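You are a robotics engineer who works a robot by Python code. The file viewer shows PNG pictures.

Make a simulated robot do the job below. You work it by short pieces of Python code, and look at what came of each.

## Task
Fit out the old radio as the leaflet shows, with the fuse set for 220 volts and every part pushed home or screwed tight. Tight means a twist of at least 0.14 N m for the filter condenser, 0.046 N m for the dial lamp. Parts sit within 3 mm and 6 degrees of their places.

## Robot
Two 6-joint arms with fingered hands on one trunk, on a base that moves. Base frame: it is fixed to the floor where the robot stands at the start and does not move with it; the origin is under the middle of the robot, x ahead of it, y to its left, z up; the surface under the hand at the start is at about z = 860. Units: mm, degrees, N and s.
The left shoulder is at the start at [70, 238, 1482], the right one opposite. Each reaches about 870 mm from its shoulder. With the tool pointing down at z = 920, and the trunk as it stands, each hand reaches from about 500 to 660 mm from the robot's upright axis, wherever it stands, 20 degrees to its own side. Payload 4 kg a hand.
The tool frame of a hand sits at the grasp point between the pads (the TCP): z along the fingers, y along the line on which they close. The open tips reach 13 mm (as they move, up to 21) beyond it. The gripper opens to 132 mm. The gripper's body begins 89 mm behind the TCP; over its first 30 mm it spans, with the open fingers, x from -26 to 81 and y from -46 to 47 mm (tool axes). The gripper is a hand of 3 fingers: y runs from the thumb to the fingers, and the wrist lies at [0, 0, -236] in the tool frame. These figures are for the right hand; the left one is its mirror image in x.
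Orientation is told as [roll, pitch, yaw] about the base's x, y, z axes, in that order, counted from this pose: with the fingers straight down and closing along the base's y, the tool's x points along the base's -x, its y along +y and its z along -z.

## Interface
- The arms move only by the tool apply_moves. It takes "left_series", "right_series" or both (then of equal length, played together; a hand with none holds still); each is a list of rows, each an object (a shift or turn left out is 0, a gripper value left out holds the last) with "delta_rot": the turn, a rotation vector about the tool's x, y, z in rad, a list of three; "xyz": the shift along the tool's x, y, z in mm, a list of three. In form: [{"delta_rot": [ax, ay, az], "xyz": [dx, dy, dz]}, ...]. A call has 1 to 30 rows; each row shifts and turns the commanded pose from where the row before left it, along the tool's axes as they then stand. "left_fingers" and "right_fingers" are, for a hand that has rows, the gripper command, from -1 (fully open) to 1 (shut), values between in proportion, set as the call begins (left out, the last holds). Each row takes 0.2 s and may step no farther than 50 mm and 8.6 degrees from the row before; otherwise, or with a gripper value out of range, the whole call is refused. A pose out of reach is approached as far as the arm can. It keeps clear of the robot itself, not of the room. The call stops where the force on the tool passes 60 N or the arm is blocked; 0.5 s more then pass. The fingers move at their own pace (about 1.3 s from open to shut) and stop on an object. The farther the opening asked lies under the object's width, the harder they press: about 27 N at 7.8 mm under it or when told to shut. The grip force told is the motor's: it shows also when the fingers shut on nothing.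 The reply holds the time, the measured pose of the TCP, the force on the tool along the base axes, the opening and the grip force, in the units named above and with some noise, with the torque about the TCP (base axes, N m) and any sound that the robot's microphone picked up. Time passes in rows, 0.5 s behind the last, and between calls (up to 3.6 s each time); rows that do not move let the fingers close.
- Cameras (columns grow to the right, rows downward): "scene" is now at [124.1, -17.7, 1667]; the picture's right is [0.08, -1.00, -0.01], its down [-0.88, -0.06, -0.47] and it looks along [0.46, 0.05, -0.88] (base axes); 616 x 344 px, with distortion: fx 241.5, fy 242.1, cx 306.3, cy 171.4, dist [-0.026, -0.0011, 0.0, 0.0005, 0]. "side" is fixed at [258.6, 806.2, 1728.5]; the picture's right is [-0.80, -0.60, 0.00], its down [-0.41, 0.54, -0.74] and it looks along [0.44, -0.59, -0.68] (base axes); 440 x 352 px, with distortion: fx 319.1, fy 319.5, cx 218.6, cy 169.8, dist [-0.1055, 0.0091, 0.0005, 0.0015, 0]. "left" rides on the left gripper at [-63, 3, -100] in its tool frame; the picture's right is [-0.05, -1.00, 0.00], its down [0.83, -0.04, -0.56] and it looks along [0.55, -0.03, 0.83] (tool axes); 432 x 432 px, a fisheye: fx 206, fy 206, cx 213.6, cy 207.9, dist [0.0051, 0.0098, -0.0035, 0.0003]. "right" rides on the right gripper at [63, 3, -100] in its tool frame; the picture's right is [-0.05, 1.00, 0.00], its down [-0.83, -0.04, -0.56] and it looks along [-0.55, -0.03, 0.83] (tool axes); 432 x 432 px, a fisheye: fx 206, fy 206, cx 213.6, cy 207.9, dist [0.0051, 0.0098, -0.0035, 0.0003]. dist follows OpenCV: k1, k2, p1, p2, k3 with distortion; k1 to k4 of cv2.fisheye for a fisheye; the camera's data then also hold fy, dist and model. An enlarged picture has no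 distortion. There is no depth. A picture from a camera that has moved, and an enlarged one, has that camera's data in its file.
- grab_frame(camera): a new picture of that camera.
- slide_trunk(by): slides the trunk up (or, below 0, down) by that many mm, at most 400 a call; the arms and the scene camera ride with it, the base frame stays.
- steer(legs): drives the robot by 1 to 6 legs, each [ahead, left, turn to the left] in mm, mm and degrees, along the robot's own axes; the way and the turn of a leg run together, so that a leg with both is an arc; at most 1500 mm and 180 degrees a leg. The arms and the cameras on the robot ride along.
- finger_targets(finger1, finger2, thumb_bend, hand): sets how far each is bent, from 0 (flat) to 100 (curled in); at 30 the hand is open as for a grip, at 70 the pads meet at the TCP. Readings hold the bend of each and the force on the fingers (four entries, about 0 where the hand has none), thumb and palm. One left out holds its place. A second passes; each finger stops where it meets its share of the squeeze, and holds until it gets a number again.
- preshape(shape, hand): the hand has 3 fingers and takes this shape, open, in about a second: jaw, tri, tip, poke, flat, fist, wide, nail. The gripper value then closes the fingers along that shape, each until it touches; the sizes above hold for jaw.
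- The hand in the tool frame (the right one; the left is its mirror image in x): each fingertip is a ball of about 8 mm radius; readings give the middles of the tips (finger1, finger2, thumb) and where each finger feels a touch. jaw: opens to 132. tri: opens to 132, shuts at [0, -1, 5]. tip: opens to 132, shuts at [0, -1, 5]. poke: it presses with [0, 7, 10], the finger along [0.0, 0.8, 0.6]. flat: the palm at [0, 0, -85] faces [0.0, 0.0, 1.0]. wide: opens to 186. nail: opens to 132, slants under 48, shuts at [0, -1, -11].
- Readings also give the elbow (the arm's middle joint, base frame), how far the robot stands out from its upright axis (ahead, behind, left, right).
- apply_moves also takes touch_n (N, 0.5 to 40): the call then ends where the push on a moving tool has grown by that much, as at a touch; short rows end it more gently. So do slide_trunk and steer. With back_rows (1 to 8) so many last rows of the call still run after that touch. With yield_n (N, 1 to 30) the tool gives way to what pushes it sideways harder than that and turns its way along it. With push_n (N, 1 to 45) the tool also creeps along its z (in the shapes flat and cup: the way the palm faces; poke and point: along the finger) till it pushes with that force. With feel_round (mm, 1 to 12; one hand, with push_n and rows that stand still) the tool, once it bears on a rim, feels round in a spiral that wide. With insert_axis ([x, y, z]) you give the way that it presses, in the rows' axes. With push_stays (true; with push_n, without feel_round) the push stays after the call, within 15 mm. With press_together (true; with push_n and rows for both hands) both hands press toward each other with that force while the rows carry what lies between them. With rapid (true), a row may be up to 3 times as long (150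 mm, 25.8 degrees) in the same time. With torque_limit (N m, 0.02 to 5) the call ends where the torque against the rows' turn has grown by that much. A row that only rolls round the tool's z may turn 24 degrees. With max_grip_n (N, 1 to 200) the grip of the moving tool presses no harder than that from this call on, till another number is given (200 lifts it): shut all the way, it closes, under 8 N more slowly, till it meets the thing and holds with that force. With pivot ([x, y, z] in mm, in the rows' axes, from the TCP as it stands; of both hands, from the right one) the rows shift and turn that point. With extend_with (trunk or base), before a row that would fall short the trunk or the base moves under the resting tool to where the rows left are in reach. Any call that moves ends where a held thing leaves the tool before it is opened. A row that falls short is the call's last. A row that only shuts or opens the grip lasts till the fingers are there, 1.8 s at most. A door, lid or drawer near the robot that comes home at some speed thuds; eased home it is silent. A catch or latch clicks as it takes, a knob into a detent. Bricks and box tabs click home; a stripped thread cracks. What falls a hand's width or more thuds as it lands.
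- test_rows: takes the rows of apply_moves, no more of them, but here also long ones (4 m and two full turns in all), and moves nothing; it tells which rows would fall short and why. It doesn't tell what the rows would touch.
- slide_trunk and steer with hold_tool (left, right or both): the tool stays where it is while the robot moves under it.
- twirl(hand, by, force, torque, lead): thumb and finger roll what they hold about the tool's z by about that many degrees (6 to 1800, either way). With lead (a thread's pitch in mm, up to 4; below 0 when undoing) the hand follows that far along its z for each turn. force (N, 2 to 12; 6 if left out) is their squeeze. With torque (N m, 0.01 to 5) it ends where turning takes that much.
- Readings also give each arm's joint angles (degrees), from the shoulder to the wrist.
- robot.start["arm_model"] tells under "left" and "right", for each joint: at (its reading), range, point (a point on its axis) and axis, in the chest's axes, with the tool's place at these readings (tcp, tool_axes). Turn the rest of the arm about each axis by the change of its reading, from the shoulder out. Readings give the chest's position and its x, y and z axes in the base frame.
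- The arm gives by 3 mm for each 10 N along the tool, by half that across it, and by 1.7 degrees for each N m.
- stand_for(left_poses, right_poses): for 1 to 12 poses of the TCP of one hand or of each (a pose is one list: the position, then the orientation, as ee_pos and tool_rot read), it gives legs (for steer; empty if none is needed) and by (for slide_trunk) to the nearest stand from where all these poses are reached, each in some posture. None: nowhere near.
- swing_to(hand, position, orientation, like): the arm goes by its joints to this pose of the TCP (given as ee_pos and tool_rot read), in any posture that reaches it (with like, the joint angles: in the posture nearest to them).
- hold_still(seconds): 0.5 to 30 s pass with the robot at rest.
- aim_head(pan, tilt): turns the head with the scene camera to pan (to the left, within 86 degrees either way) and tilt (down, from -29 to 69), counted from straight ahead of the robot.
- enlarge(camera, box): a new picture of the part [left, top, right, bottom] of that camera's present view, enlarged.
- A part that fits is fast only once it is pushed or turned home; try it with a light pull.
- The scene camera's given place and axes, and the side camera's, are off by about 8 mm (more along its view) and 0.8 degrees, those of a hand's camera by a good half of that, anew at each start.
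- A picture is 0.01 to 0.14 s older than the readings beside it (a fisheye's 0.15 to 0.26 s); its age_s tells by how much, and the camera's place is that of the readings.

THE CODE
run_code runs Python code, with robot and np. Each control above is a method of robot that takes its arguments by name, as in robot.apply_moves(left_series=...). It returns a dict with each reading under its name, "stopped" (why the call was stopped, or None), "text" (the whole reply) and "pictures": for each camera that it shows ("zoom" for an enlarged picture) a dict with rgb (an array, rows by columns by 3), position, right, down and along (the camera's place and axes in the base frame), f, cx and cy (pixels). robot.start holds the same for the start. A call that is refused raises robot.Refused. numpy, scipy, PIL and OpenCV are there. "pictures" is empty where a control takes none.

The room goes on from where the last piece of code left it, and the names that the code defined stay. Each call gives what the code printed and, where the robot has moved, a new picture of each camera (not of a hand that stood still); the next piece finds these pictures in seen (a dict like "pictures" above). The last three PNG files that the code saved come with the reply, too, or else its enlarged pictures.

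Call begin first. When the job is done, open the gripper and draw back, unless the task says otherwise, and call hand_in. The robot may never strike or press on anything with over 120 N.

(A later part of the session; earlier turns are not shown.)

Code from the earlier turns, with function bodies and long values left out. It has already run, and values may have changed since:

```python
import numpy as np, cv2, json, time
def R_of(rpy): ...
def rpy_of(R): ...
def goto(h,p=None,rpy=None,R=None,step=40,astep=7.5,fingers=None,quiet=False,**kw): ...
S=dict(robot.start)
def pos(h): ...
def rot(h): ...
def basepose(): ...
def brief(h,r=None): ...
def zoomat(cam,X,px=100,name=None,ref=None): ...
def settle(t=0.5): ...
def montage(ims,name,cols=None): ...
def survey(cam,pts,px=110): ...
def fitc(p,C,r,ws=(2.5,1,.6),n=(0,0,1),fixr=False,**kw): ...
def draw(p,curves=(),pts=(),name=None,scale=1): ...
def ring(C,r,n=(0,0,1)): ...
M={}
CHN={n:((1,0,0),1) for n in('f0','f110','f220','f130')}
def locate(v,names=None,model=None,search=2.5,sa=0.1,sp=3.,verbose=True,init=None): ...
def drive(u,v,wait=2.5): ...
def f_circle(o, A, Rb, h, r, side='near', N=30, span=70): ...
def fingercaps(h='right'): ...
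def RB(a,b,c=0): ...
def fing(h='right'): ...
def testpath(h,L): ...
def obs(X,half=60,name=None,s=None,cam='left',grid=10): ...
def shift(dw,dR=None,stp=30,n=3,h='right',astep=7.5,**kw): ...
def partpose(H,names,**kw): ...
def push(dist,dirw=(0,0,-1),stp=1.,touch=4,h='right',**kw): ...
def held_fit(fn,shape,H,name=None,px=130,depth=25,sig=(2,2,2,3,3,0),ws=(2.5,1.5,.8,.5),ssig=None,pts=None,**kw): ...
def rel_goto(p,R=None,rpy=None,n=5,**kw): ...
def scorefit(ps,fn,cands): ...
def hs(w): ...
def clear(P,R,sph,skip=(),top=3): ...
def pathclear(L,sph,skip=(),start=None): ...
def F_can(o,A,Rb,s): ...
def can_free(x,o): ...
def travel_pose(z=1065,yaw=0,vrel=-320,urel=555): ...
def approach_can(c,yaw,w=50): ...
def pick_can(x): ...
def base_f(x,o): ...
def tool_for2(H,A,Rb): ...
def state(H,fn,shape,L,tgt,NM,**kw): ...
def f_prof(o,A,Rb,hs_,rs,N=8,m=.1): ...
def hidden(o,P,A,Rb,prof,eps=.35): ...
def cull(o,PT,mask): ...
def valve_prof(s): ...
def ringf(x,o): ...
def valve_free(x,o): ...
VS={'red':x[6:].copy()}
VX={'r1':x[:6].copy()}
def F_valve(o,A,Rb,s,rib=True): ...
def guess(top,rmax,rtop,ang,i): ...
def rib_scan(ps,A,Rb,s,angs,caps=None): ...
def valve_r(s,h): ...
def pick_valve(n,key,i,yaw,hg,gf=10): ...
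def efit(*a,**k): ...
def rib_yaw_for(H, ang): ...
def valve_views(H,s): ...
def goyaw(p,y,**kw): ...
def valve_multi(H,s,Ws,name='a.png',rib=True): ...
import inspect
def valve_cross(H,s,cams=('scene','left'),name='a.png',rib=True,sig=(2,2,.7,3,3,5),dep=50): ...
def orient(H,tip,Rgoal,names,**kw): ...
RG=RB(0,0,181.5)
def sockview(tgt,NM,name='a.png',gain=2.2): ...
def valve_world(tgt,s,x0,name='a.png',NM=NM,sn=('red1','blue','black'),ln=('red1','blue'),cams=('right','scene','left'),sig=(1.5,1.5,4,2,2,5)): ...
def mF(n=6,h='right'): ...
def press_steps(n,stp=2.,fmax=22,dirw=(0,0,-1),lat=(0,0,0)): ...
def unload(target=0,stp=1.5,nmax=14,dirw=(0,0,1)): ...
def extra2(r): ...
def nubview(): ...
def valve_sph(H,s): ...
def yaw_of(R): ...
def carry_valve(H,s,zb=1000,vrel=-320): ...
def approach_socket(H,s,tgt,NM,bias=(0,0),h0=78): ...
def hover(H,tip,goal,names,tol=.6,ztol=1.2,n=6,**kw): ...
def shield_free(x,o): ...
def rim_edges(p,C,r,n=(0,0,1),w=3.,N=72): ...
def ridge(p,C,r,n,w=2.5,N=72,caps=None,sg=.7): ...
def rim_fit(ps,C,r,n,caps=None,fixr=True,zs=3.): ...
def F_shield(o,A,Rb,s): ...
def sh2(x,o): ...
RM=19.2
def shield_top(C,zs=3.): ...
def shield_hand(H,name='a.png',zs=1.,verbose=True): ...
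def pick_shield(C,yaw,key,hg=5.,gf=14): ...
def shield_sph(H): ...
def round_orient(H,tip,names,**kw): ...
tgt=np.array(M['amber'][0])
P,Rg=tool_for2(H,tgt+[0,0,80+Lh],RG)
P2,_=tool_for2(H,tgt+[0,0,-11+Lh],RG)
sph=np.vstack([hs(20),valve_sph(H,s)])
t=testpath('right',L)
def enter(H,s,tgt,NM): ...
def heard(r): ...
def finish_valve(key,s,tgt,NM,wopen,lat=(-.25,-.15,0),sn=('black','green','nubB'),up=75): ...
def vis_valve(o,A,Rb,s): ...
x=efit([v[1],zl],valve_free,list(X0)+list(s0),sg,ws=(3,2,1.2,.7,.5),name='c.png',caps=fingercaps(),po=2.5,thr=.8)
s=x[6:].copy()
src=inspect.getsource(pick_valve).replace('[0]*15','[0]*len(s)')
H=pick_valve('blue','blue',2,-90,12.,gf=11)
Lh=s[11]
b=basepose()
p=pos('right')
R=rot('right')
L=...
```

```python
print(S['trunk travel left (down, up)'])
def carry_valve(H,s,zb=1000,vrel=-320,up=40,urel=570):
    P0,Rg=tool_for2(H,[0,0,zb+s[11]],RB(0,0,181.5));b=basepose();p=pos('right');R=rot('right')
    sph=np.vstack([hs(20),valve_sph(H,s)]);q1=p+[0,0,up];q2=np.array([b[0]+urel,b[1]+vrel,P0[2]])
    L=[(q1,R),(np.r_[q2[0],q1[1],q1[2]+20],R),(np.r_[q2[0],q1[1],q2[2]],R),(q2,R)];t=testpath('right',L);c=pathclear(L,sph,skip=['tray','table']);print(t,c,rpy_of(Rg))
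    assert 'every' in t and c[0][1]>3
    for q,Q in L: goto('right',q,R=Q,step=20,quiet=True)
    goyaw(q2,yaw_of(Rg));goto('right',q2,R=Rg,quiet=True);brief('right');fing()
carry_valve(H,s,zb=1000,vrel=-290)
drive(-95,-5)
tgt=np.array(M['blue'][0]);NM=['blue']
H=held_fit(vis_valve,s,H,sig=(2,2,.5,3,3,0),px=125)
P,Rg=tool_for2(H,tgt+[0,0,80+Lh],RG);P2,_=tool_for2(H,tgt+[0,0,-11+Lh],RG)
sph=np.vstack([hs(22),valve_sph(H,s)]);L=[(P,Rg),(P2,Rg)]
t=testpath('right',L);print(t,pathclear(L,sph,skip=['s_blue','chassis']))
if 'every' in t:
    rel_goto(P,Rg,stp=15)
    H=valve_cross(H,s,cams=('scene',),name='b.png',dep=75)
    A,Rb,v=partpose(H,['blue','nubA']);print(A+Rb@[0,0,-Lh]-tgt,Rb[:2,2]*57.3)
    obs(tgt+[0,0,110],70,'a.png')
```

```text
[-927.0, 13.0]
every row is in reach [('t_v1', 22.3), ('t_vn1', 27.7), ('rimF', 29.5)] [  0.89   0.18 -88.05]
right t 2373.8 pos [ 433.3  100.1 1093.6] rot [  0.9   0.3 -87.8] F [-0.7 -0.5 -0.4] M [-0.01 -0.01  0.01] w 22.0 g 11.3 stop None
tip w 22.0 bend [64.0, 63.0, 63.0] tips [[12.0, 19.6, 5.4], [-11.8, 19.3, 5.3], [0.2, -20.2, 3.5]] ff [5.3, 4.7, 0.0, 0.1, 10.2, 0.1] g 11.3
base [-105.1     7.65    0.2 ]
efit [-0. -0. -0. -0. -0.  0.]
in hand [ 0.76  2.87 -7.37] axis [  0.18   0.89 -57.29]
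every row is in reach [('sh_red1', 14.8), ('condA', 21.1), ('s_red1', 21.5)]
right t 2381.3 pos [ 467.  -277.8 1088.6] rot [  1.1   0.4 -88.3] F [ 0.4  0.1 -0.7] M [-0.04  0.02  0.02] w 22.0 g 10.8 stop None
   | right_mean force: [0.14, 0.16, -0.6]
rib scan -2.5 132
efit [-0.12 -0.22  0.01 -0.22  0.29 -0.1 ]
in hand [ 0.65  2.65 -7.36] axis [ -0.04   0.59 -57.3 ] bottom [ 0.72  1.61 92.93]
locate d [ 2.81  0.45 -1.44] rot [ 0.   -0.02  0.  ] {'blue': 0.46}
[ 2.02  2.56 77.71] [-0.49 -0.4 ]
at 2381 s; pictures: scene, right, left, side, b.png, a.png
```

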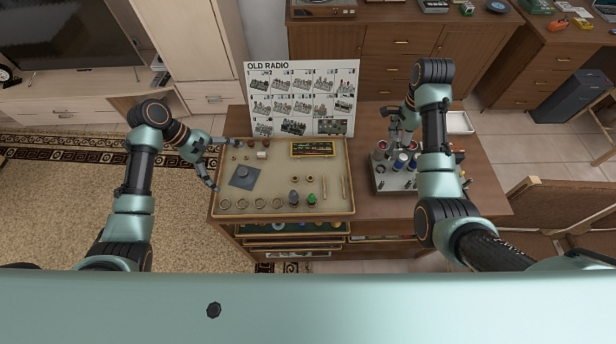

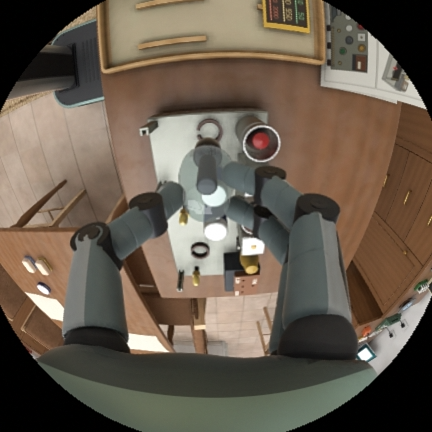

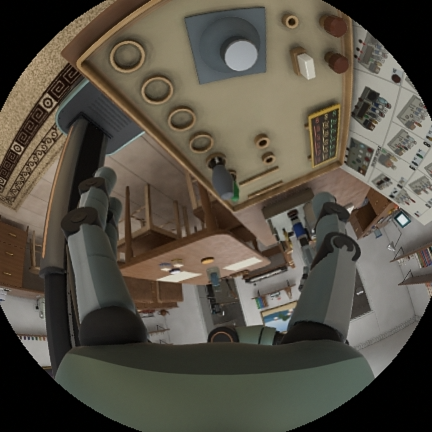

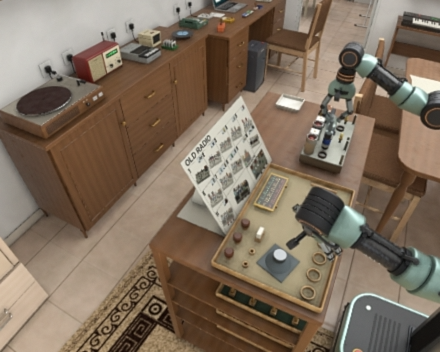

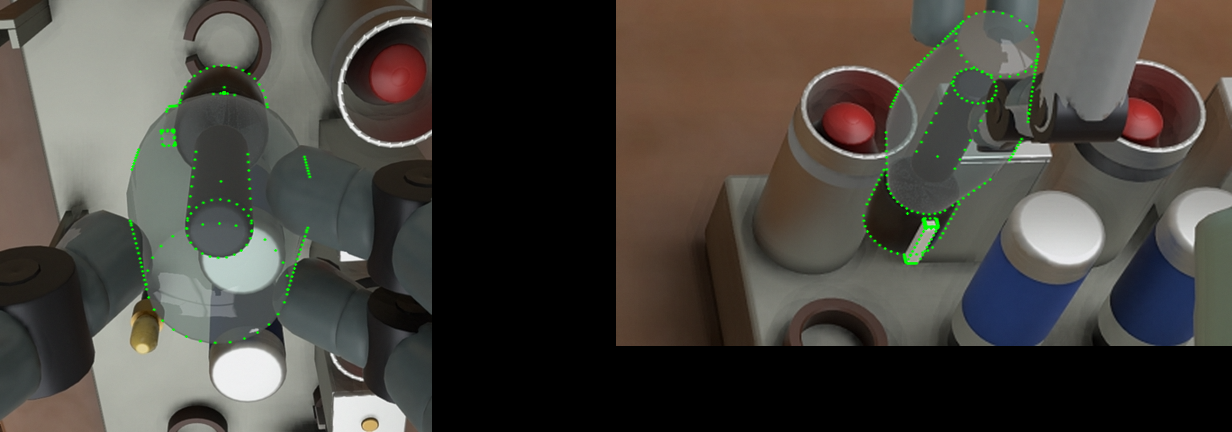

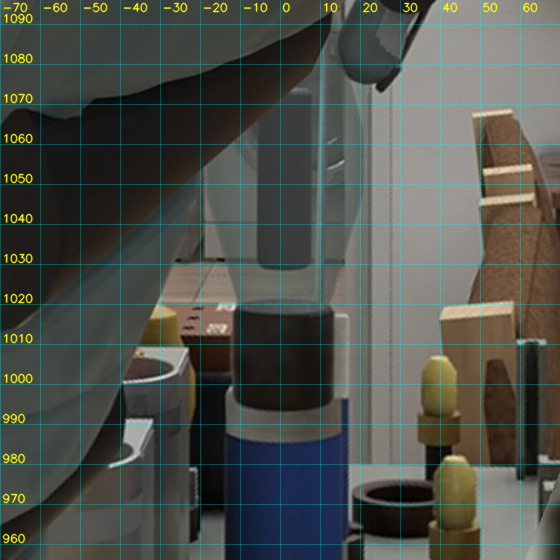

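```python
print(M['blue'],M['black'])
for n in ('blue','black','green'): M[n+'_in']=(np.array(M[n][0]),14.05)
v=survey('right',[M['blue'][0],M['green'][0],M['red1'][0]+[0,0,65]],90)
locate(v,['blue','blue_in','green'],search=3)
C,_,n=rim_fit([v[3]],M['red1'][0]+[-.3,-.4,65.5],RM,np.array([0,0,1.]),zs=.3);print(C-M['red1'][0],n)
f=fitc(v[3],C,19.9,ws=(.8,.5),pol=-1);print(f['C']-C,f['r'],f['frac'])
f2=fitc(v[3],C,18.5,ws=(.8,.5),pol=1);print(f2['C']-C,f2['r'],f2['frac'])
f3=fitc(v[1],M['blue'][0],14.05,ws=(.6,.4),ch=None);print(f3['C']-M['blue'][0],f3['r'],f3['frac'])
montage([draw(v[1],[ring(*M['blue'][:2]),ring(*M['blue_in'][:2])]),draw(v[3],[ring(C,RM)])],'a.png',2)
```

```text
(array([ 470.58, -278.36,  916.  ]), 17.8) (array([ 475.1 , -444.66,  916.  ]), 17.81)
locate d [-0.37 -2.76 -0.24] rot [ 0. -0.  0.] {'blue': 0.71, 'blue_in': 0.73, 'green': 0.92}
[-0.94  0.21 65.63] 72
[0.12 0.09 0.  ] 20.042450324027186 1.0
[0.07 0.01 0.  ] 18.387436390641945 0.9791666666666666
[-0.   -0.03  0.  ] 14.085479313535414 0.7083333333333334
at 2381 s; pictures: a.png
```

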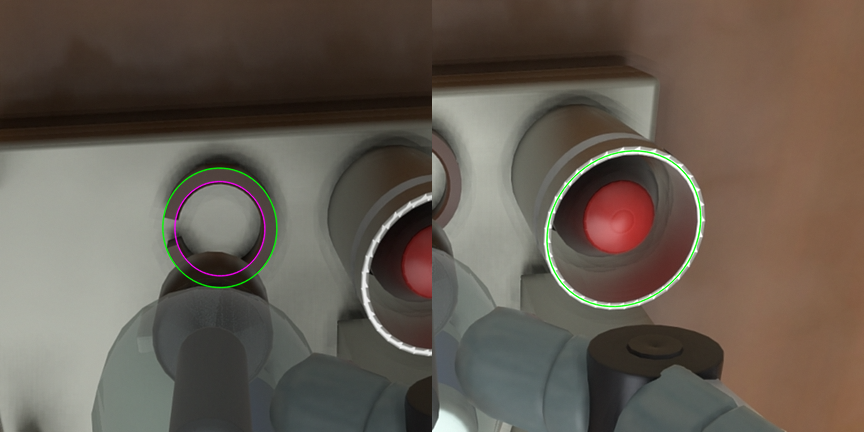

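```python
M['sh1']=(M['red1'][0]+[-.5,-.1,65.6],20.02);CHN['sh1']=((.33,.33,.33),-1)
NM=['blue','blue_in','sh1']
_locate=locate
DINIT=np.array([-.5,-2.2,0.])
def locate(v,names=None,model=None,search=2.5,init=None,**kw):
    if init is None and model is None: init=DINIT
    return _locate(v,names,model=model,search=search,init=init,**kw)
H=approach_socket(H,s,tgt,NM,bias=(0,0))
obs(tgt+[0,0,15],30,'c.png',grid=5)
```

```text
orient [-0.49  0.4   0.33]
 hover err [ 1.14  0.39 -1.64] tilt [0.15 0.25] d [-1.3 -2.6  0.7]
 hover err [-0.08  0.09 -0.69] tilt [0.07 0.28] d [-1.  -3.4 -0.4]
efit [-0.04 -0.04 -0.01  0.    0.02  0.  ]
in hand [ 0.61  2.62 -7.37] axis [ -0.04   0.57 -57.3 ]
 orient [ 0.44 -0.09  0.03]
 hover err [ -0.57  -0.37 -11.97] tilt [ 0.03 -0.15] d [ 0.6 -0.3  1.8]
 hover err [0.12 0.11 0.16] tilt [ 0.01 -0.32] d [-0.4 -1.5  1.4]
locate d [-0.4  -0.81  2.54] rot [ 0.02  0.   -0.02] {'blue': 0.42, 'blue_in': 0.44, 'sh1': 0.35}
at 2391 s; pictures: scene, right, side, b.png, a.png, c.png
```

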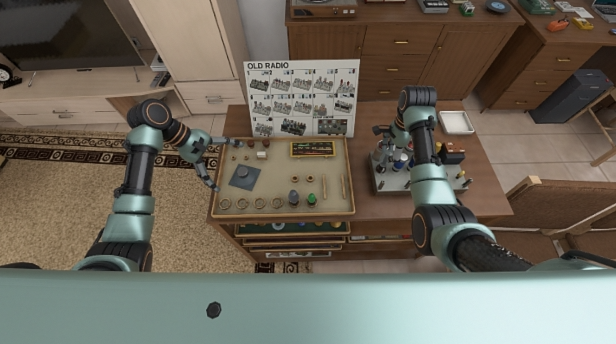

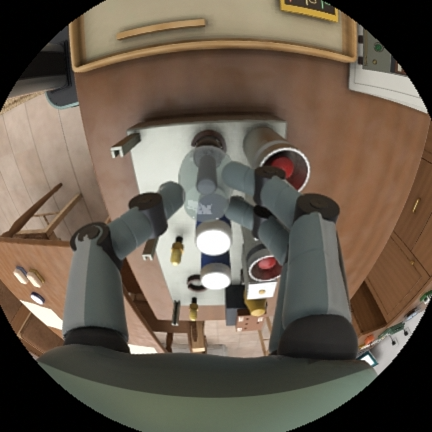

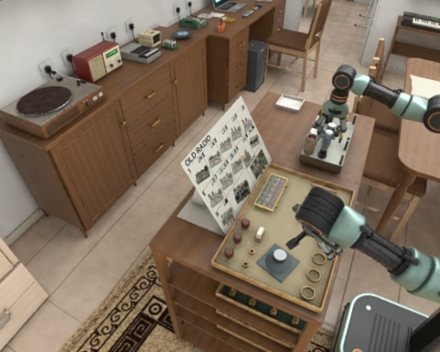

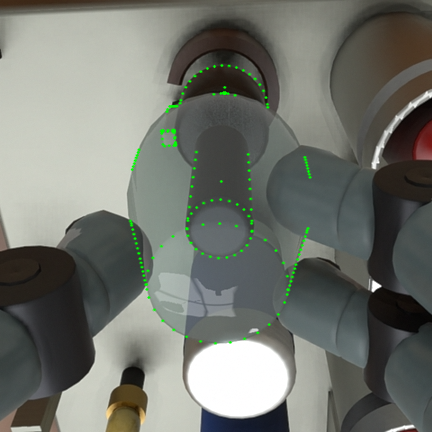

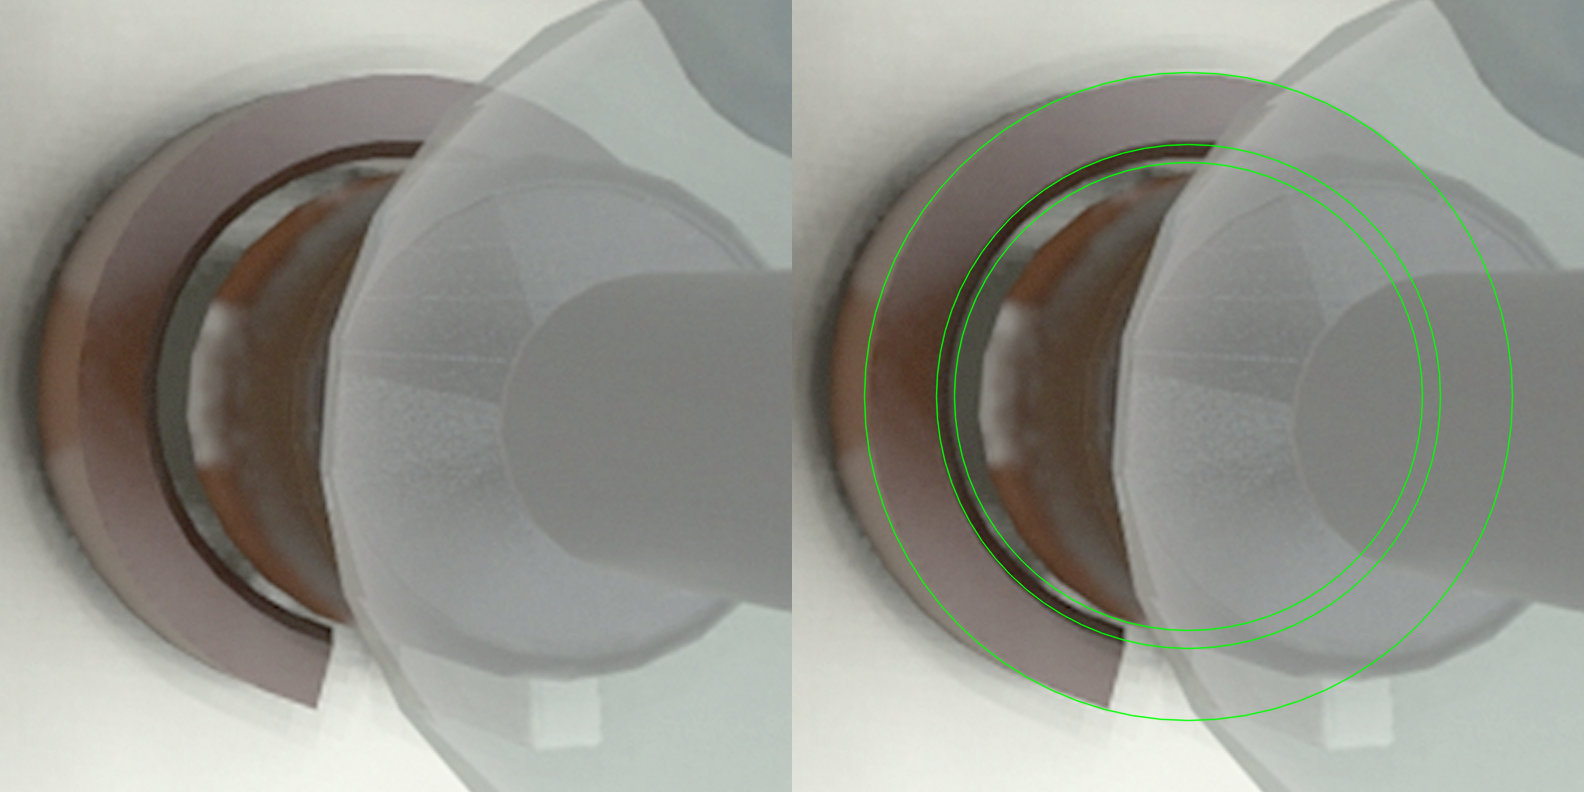

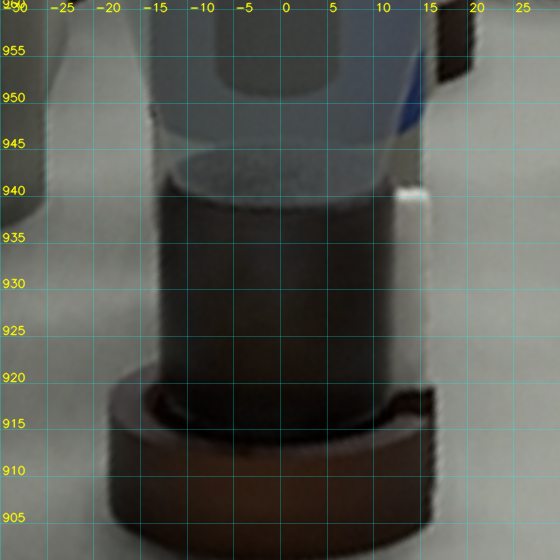

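```python
NM=['blue','blue_in']
def foot_gap(tgt,NM,h=2.):
    """foot centre from the socket picture itself, for a foot h above the socket top"""
    v=survey('right',[M[n][0] for n in NM],90);v.append(zoomat('right',tgt,62,ref=v[0]));locate(v,NM,verbose=False,sp=1.)
    p=v[-1];x=efit([p],lambda x,o:f_circle(o,tgt+[x[0],x[1],h],np.eye(3),0,12.95,N=40,span=62),[0,0],[1.5,1.5],ws=(1.0,.6,.4),verbose=False,xi=FG0);return x,v
FG0=np.array([-.5,-.9])
x,v=foot_gap(tgt,NM);print(x,v[0]['d'])
for i in range(7):
    if np.linalg.norm(x)<.35: break
    shift([-.6*x[0],-.6*x[1],0],stp=1,n=6);FG0=x*.5
    x,v=foot_gap(tgt,NM);print(x,v[0]['d'],pos('right'))
v=sockview(tgt,NM,'a.png');obs(tgt+[0,0,15],30,'c.png',grid=5)
```

```text
[-0.37 -0.87] [-0.38 -1.02  0.41]
[-0.36 -0.9 ] [-0.39 -1.03  0.43] [ 469.65 -277.6  1009.3 ]
[-0.07 -0.47] [-0.51 -1.05  0.23] [ 470.01 -277.15 1009.4 ]
[-0.06 -0.49] [-0.5  -1.07 -0.07] [ 470.01 -277.15 1009.4 ]
[0.09 0.94] [-0.21 -1.63 -0.24] [ 468.46 -276.72 1009.5 ]
[0.05 0.91] [-0.45 -0.99 -0.21] [ 468.39 -275.8  1010.1 ]
[0.06 0.89] [-1.06 -2.36 -0.34] [ 469.92 -277.14 1009.8 ]
[0.06 0.9 ] [-1.01 -2.34  0.05] [ 469.93 -277.04 1009.8 ]
locate d [-1.13 -2.65 -0.13] rot [-0.01  0.   -0.  ] {'blue': 0.56, 'blue_in': 0.54}
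at 2401 s; pictures: scene, side, a.png, c.png
```

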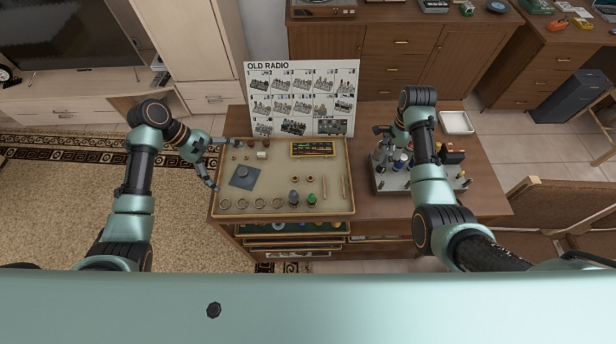

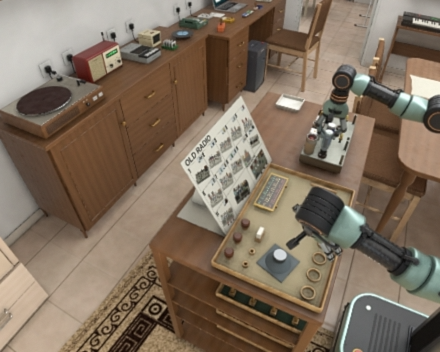

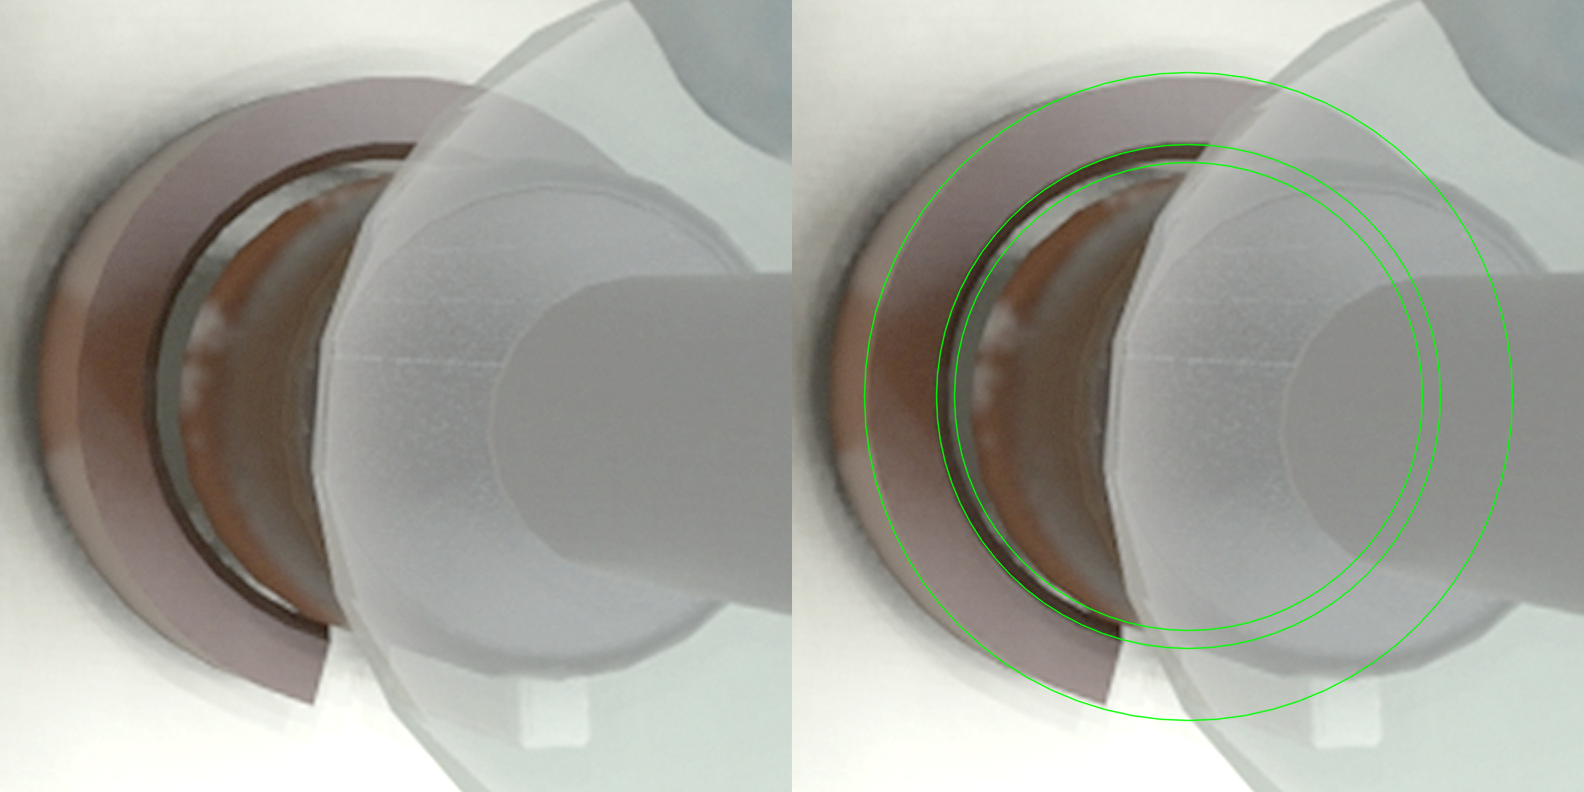

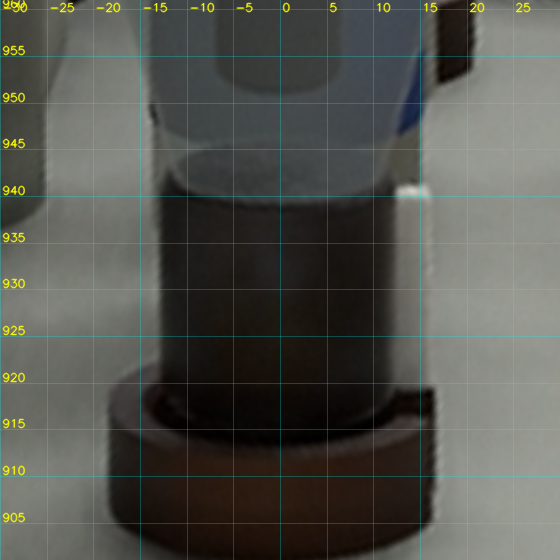

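```python
A,Rb,v=partpose(H,NM,sp=1.);est=A+Rb@[0,0,-Lh]-tgt;print(est)
bias=est[:2]-np.array([-.6,-.55]);print('bias',bias)
hover(H,[0,0,-Lh],tgt+[bias[0],bias[1],est[2]],NM,tol=.35,ztol=1.5,n=8,sp=1.)
v=sockview(tgt,NM,'a.png');obs(tgt+[0,0,15],30,'c.png',grid=5)
```

```text
locate d [-1.06 -2.34  0.02] rot [-0.08  0.04 -0.01] {'blue': 0.52, 'blue_in': 0.54}
[-0.31  0.29  2.74]
bias [0.29 0.84]
 hover err [0.59 0.59 0.1 ] tilt [ 0.06 -0.14] d [-1.1 -2.4 -0.1]
 hover err [-0.73  0.43  1.25] tilt [ 0.1  -0.21] d [-0.7 -1.7 -0.2]
 hover err [-0.05  0.85 -0.74] tilt [ 0.04 -0.09] d [ 0.7 -0.3 -1. ]
 hover err [-0.39 -0.36  1.17] tilt [ 0.04 -0.14] d [-0.1 -1.4  0.4]
 hover err [-0.14  0.81 -0.1 ] tilt [ 0.04 -0.14] d [-0.3 -1.5  0.6]
 hover err [-0.05  0.71 -0.05] tilt [ 0.05 -0.15] d [-0.3 -1.6  0.6]
 hover err [ 0.31 -0.76 -0.71] tilt [ 0.11 -0.07] d [-0.6 -2.   0.5]
 hover err [-0.15  0.26  0.17] tilt [ 0.09 -0.08] d [-1.1 -2.3  0.2]
locate d [-1.31 -2.66 -0.35] rot [-0.01  0.   -0.  ] {'blue': 0.58, 'blue_in': 0.52}
at 2412 s; pictures: scene, side, a.png, c.png
```

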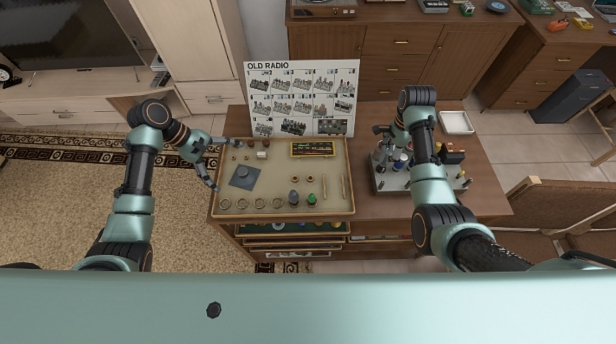

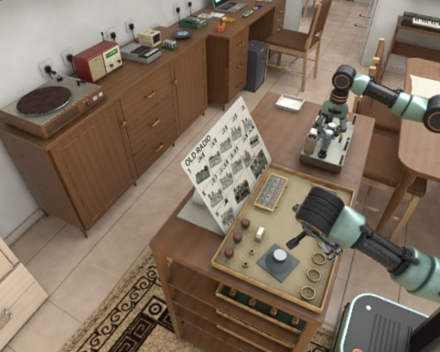

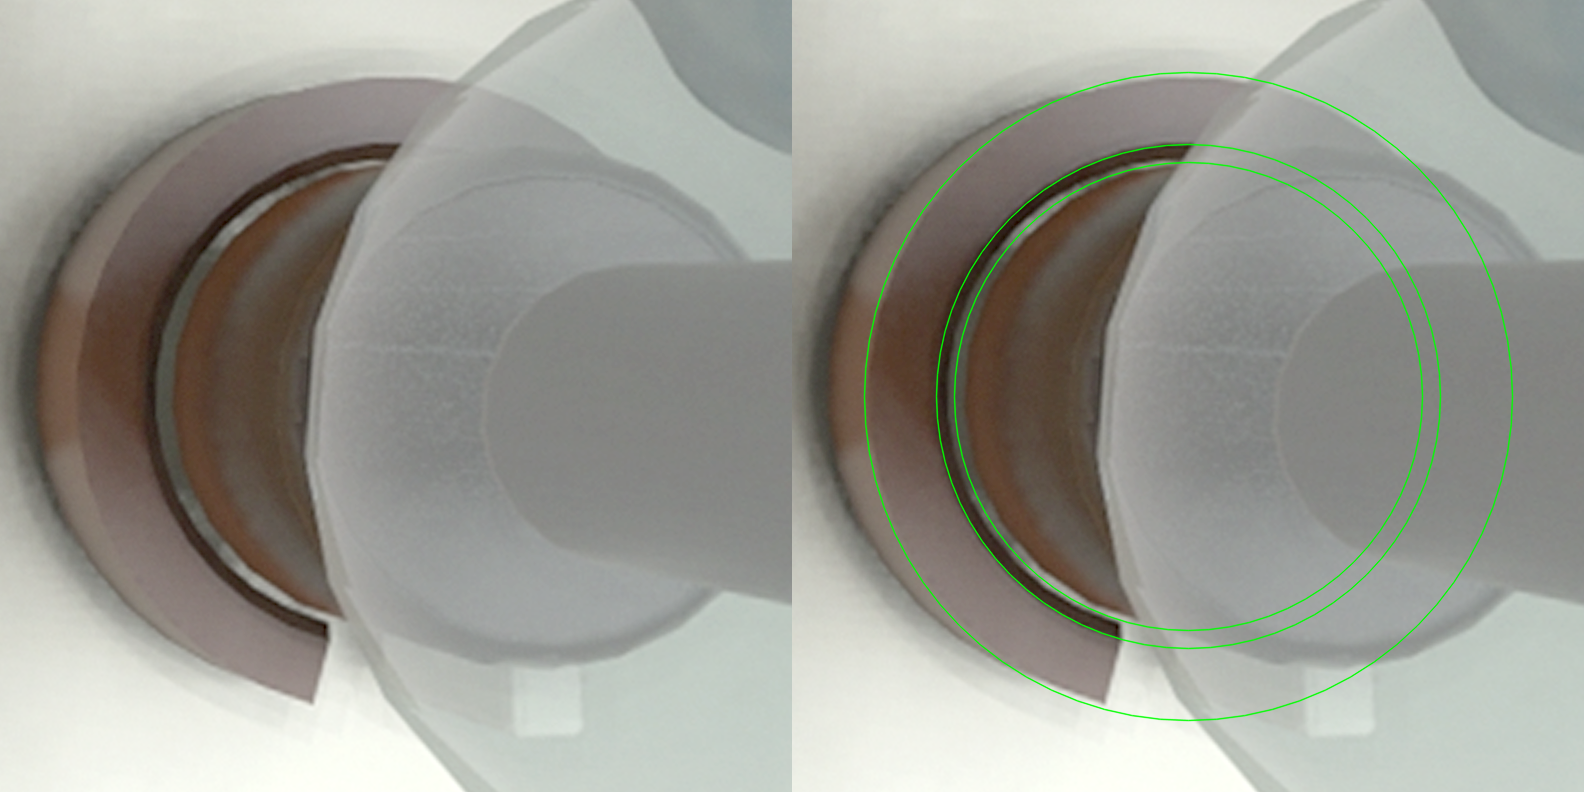

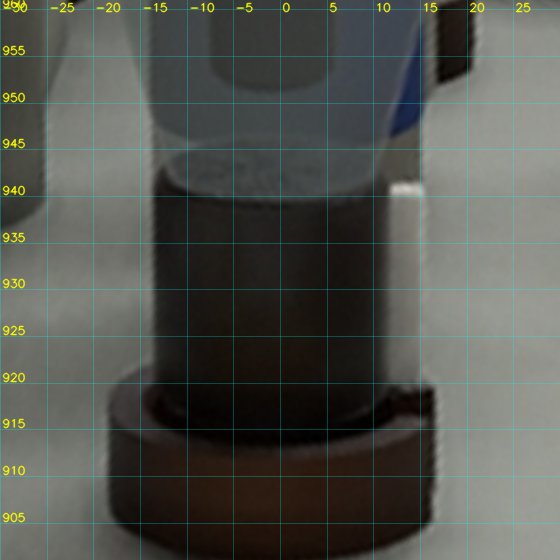

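```python
z0=pos('right')[2]
r=push(9,stp=.5,touch=5);print('down',z0-pos('right')[2]);fing()
im1=obs(tgt+[0,0,15],30,grid=5)
press_steps(4,2.2,8,lat=np.array([-.1,0,0]))
im2=obs(tgt+[0,0,15],30,grid=5);montage([im1,im2],'c.png',2)
H=state(H,vis_valve,s,s[11],tgt,NM,sig=(2,2,1,3,3,0),px=125,name='b.png')
```

```text
right t 2415.2 pos [ 469.7 -276.6 1005.5] rot [  0.4   0.2 -88.1] F [ 1.1 -0.3 -0.3] M [0.   0.02 0.01] w 22.1 g 11.4 stop stopped in row 16 (right hand): the force on the tool changed by as much as was asked; the commanded pose now lies on the row's line, as far along as the tool got
   | stopped in row 16 (right hand): the force on the tool changed by as much as was asked; the commanded pose now lies on the row's line, as far along as the tool got
down 4.5
tip w 22.1 bend [64.0, 63.0, 63.0] tips [[12.0, 17.7, 5.5], [-11.8, 19.3, 5.3], [0.2, -20.2, 3.5]] ff [5.3, 5.5, 0.0, 0.1, 10.0, 0.0] g 11.4
0 [ 469.3 -276.4 1005.2] [ 0.4 -0.4  3.1] w 22.1 [5.7, 6.1, 0.0, 0.0, 11.0]
1 [ 468.3 -276.5 1004.4] [-0.  -0.2  5.2] w 22.1 [5.9, 6.2, 0.0, 0.0, 11.3]
2 [ 469.1 -274.5 1004. ] [-0.1  0.1  6.8] w 22.2 [5.9, 6.6, 0.1, 0.1, 11.7]
3 [ 467.7 -275.1 1004.2] [-0.1  0.1  8.9] w 22.4 [6.6, 6.7, 0.1, 0.0, 12.5]
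in hand [-0.18  2.12 -7.25] axis [  0.08   0.15 -57.3 ]
 bottom [-0.08  0.65 -5.12] tilt [-0.63 -0.02] yaw -178.6
at 2420 s; pictures: scene, right, side, c.png, b.png
```

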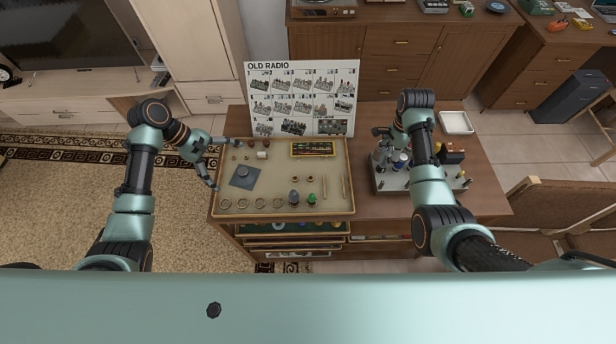

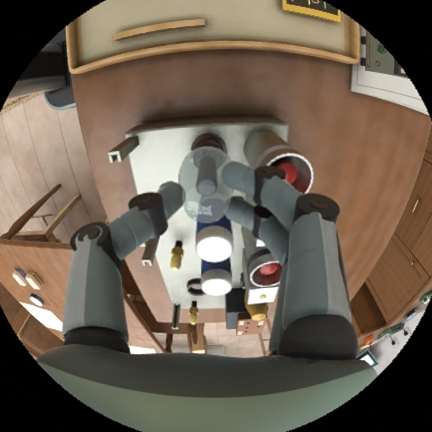

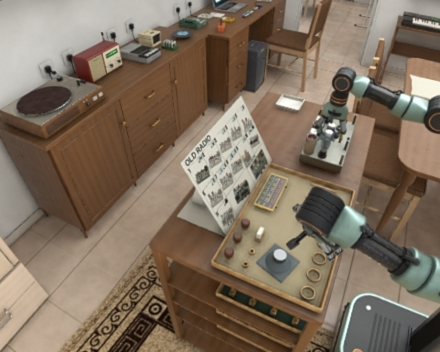

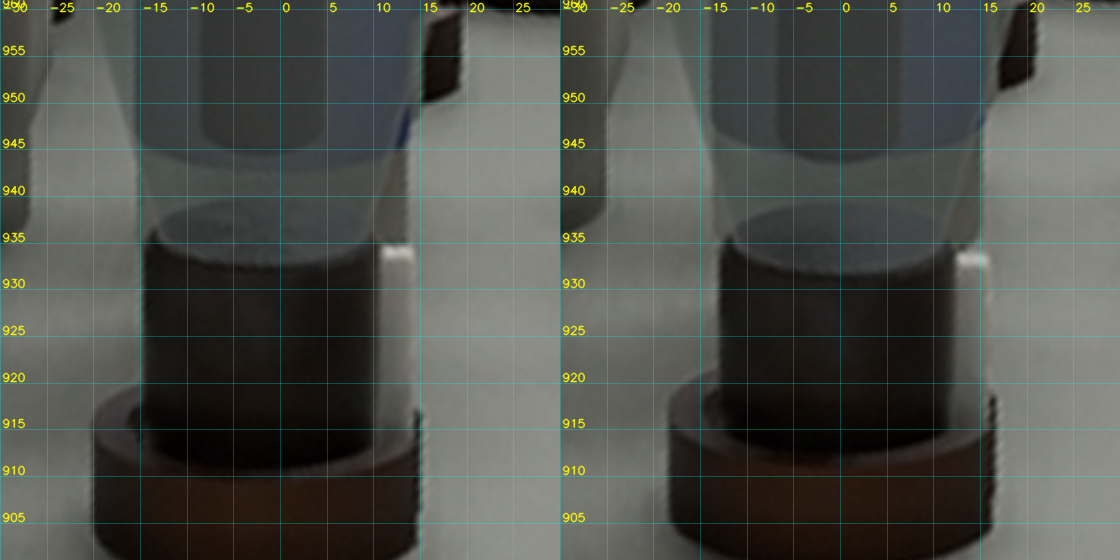

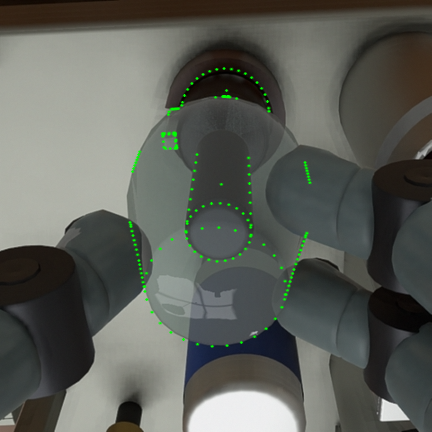

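```python
finish_valve('blue',s,tgt,NM,37,lat=(0.,-.05,0),sn=('blue','nubA'),up=70)
obs(tgt+[0,0,15],30,'c.png',grid=5)
```

```text
0 [ 470.5 -275.5 1002.6] [-0.2  0.4 12. ] w 22.5 [7.1, 7.1, 0.0, 0.0, 14.1]
1 [ 469.9 -276.7 1001.8] [-0.2  0.  15. ] w 23.0 [7.8, 7.3, 0.1, 0.0, 15.6]
2 [ 468.9 -276.3  998.5] [-0.9 -1.1 11.7] w 23.1 [7.6, 6.8, 0.1, 0.0, 14.7]
['heard: snap']
0 [ 469.2 -276.3  998.1] [-1.8 -0.5 16.1] w 23.7 [7.9, 6.4, 0.0, 0.0, 16.3]
 unload [ 468.4 -276.2  998.5] [-0.3 -0.9  9.6]
 unload [ 468.2 -276.3  997.8] [-0.  -0.7  3.6]
 unload [ 468.5 -276.3  999.7] [ 0.7  0.8 -1.5]
 unload [ 469.  -276.2  999.9] [ 0.2 -0.  -3.2]
clear [('sh_red1', 10.7), ('coilA', 25.3), ('condA', 28.1)]
right t 2433.1 pos [ 468.  -277.  1000.3] rot [  0.5   0.2 -88.1] F [ 0.3 -0.  -0.1] M [ 0.01 -0.03 -0.03] w 35.4 g 0.0 stop None
tip w 35.4 bend [59.0, 59.0, 59.0] tips [[11.6, 26.1, 4.5], [-11.1, 26.3, 6.6], [0.0, -26.6, 3.4]] ff [0.1, 0.2, 0.0, 0.0, 0.1, 0.0] g 0.0
right t 2436.7 pos [ 467.7 -277.5 1070.4] rot [  0.6   0.2 -88.1] F [ 0.2 -0.   0.4] M [-0.01 -0.04  0.  ] w 35.5 g 0.0 stop None
   | right_mean force: [-0.23, 0.32, -0.07]
locate d [ 1.34 -1.83 -0.97] rot [-0.01 -0.01  0.  ] {'blue': 0.67, 'blue_in': 0.65}
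locate d [ 0.8  -1.2   2.75] rot [-0.03  0.02  0.05] {'blue': 0.42, 'nubA': 1.0}
efit [ 469.99 -278.1  1005.87   -0.33   -0.5   182.58]
bottom [  0.27  -0.31 -10.42] tilt [-0.5   0.33]
at 2437 s; pictures: scene, right, side, b.png, a.png, c.png
```

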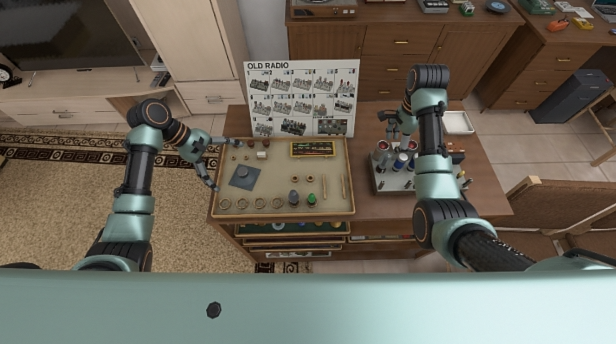

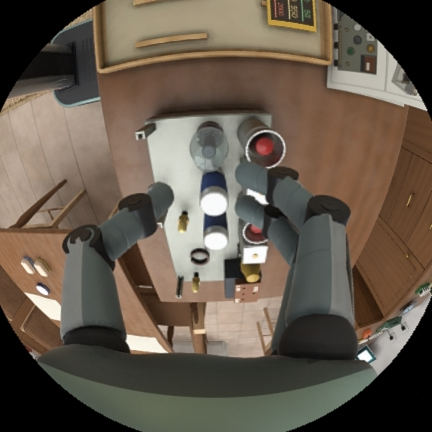

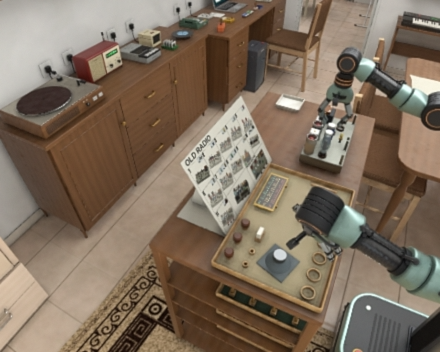

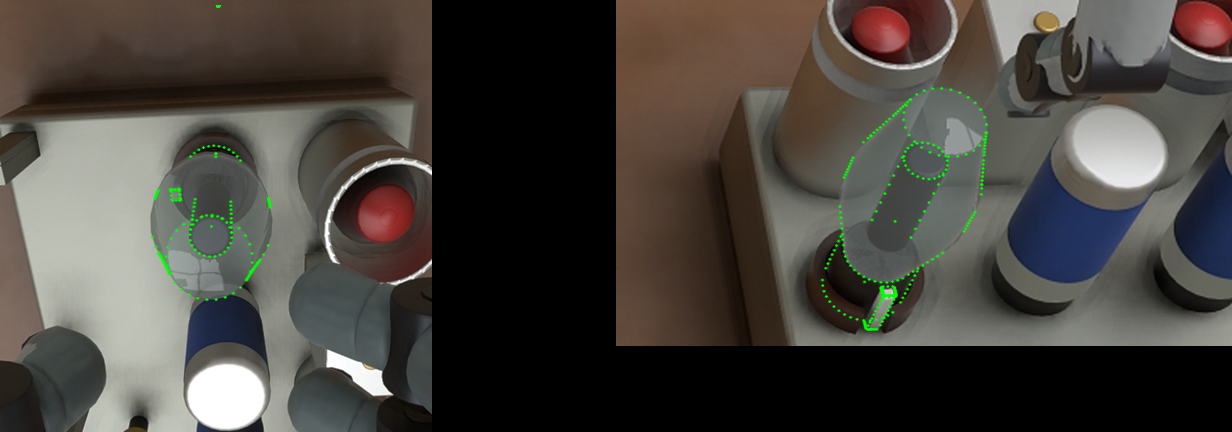

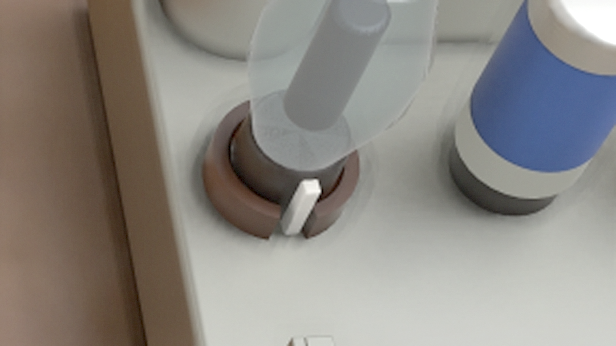

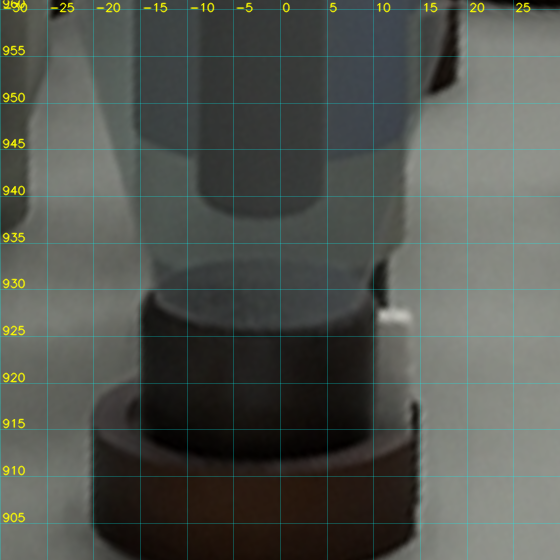

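```python
def safe_drive(u,v,sph,minc=12,**kw):
    b=basepose();p=pos('right');d=np.array([u-b[0],v-b[1],0]);c=pathclear([(p+d,rot('right'))],sph);print('drive clear',c)
    assert c[0][1]>minc
    return drive(u,v,**kw)
b=basepose();goyaw([b[0]+560,b[1]-300,1075],-90);brief('right')
safe_drive(-150,270,hs(36))
s=VS['green'];X=VX['green'].copy()
for y in range(-130,-20,10):
    R=R_of([0,0,y]);print(y,clear(X[:3]+[0,0,-4.3]-R[:,1]*2.5,R,hs(30),skip=['t_v0','t_vn0'],top=1),end=' ')
L=[(X[:3]+[0,0,70],R_of([0,0,-90]))];print(testpath('right',L),pathclear(L,hs(36)))
goto('right',L[0][0],R=L[0][1],quiet=True);settle(1.)
v=survey('right',[X[:3]+[0,0,-30]],90)
c=scorefit([v[1]],lambda c,o:F_valve(o,X[:3]+[c[0],c[1],0],np.eye(3),s,rib=False),[np.array([i,j]) for i in np.arange(-6,6.1,1) for j in np.arange(-6,6.1,1)]);print(c)
X[:2]+=c
x=efit([v[1]],valve_free,list(X)+list(s),[2,2,1,0,0,0]+[0]*15,ws=(2,1.2,.7,.5),name='c.png',caps=fingercaps())
```

```text
right t 2437.3 pos [ 454.5 -291.2 1074.9] rot [  0.   -0.1 -89.7] F [ 0.6 -0.3 -0.8] M [ 0.01  0.01 -0.02] w 35.5 g 0.0 stop None
drive clear [('vn_blue', 53.1), ('condA', 77.8), ('v_blue', 79.2)]
base [-144.36  267.04    0.  ]
-130 [('t_v1', 17.7)] -120 [('t_v1', 23.7)] -110 [('t_v1', 29.7)] -100 [('t_v1', 31.6)] -90 [('t_v1', 27.5)] -80 [('t_v1', 23.4)] -70 [('t_v1', 19.4)] -60 [('t_v1', 14.1)] -50 [('t_v1', 7.8)] -40 [('t_v1', 2.0)] -30 [('t_v1', -2.5)] every row is in reach [('t_vn1', 51.3), ('t_vn0', 58.7), ('t_v1', 59.0)]
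[ 0. -3.]
efit [ 357.35  -24.21  929.24    0.      0.   -112.35]
at 2445 s; pictures: scene, right, left, side, c.png
```

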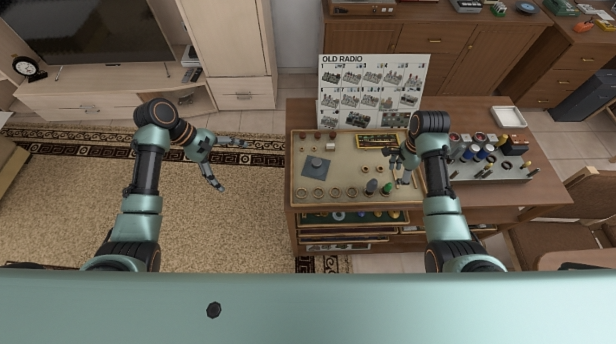

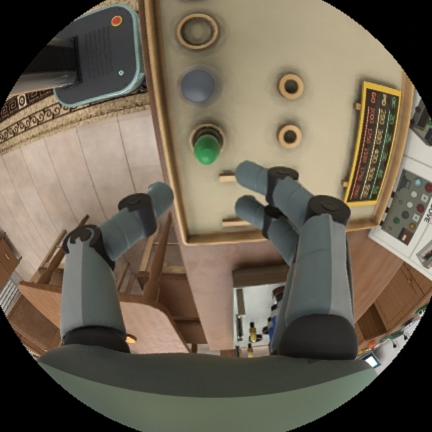

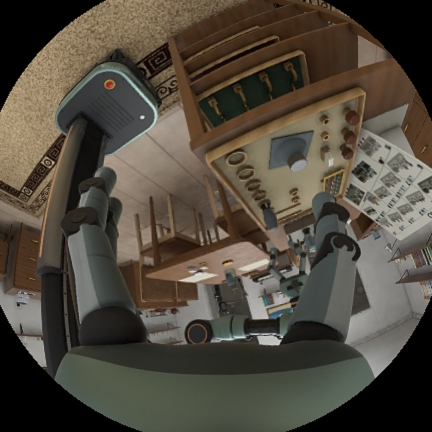

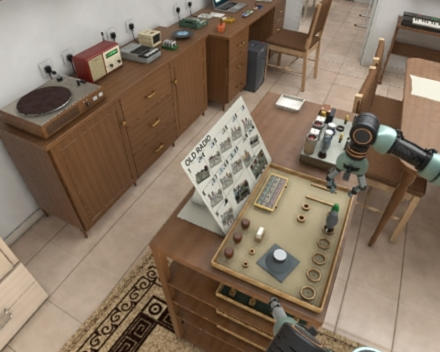

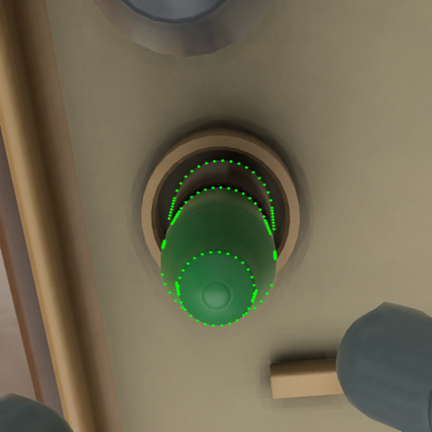

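```python
VX['green']=x[:6].copy()
H=pick_valve('green','green',0,-90,8.5,gf=10)
obs(pos('right')+[0,0,-25],45,'c.png')
```

```text
every row is in reach [('t_v1', 29.7), ('rimF', 33.2), ('t_vn1', 35.1)] yo 2.7253020800230656 w 29.269693819050328
right t 2448.5 pos [355.5 -26.  953.1] rot [ -0.1  -0.1 -90.2] F [ 0.8 -0.   0.3] M [ 0.02 -0.01 -0.02] w 28.1 g 0.0 stop None
   | right_mean force: [0.32, -0.19, -0.02]
efit [ 357.47  -22.43  928.67    0.      0.   -112.35]
 pick err [ 0.5   3.52 -0.05] [0.  0.1 0.1]
efit [ 356.99  -23.16  928.65    0.      0.   -112.35]
 pick err [-0.81 -0.71 -0.33] [0.1 0.1 0.2]
efit [ 355.98  -21.5   929.11    0.      0.   -112.35]
 pick err [ 0.22  0.07 -0.08] [0.1 0.1 0.2]
efit [ 357.81  -21.79  928.98    0.      0.   -112.35]
 pick err [-0.35 -1.32 -1.19] [0.1 0.  0.1]
efit [ 357.87  -21.76  928.73    0.      0.   -112.35]
 pick err [-0.31 -0.45  0.23] [0.1 0.1 0.1]
right t 2458.5 pos [353.9 -21.4 924.5] rot [ -0.1  -0.2 -90.3] F [-0.4 -1.1  1.7] M [-0.01 -0.03 -0.01] w 10.2 g 4.8 stop None
tip w 10.2 bend [67.0, 66.0, 67.0] tips [[12.5, 12.9, 4.6], [-12.0, 13.9, 6.4], [0.4, -15.2, 4.5]] ff [2.3, 3.7, 0.0, 0.0, 5.6, 0.0] g 4.8
right t 2460.4 pos [355.8 -22.  936.9] rot [ -0.1  -0.2 -90.3] F [ 0.1  0.5 -0.3] M [0.01 0.01 0.01] w 10.1 g 7.1 stop None
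   | right_mean force: [-0.36, -0.22, -0.22]
efit [-0.55  0.62  1.57 -2.34 -0.61  0.  ]
in hand [-1.    3.04 -2.46] axis [ -0.43   2.46 -57.25]
at 2460 s; pictures: scene, right, side, b.png, a.png, c.png
```

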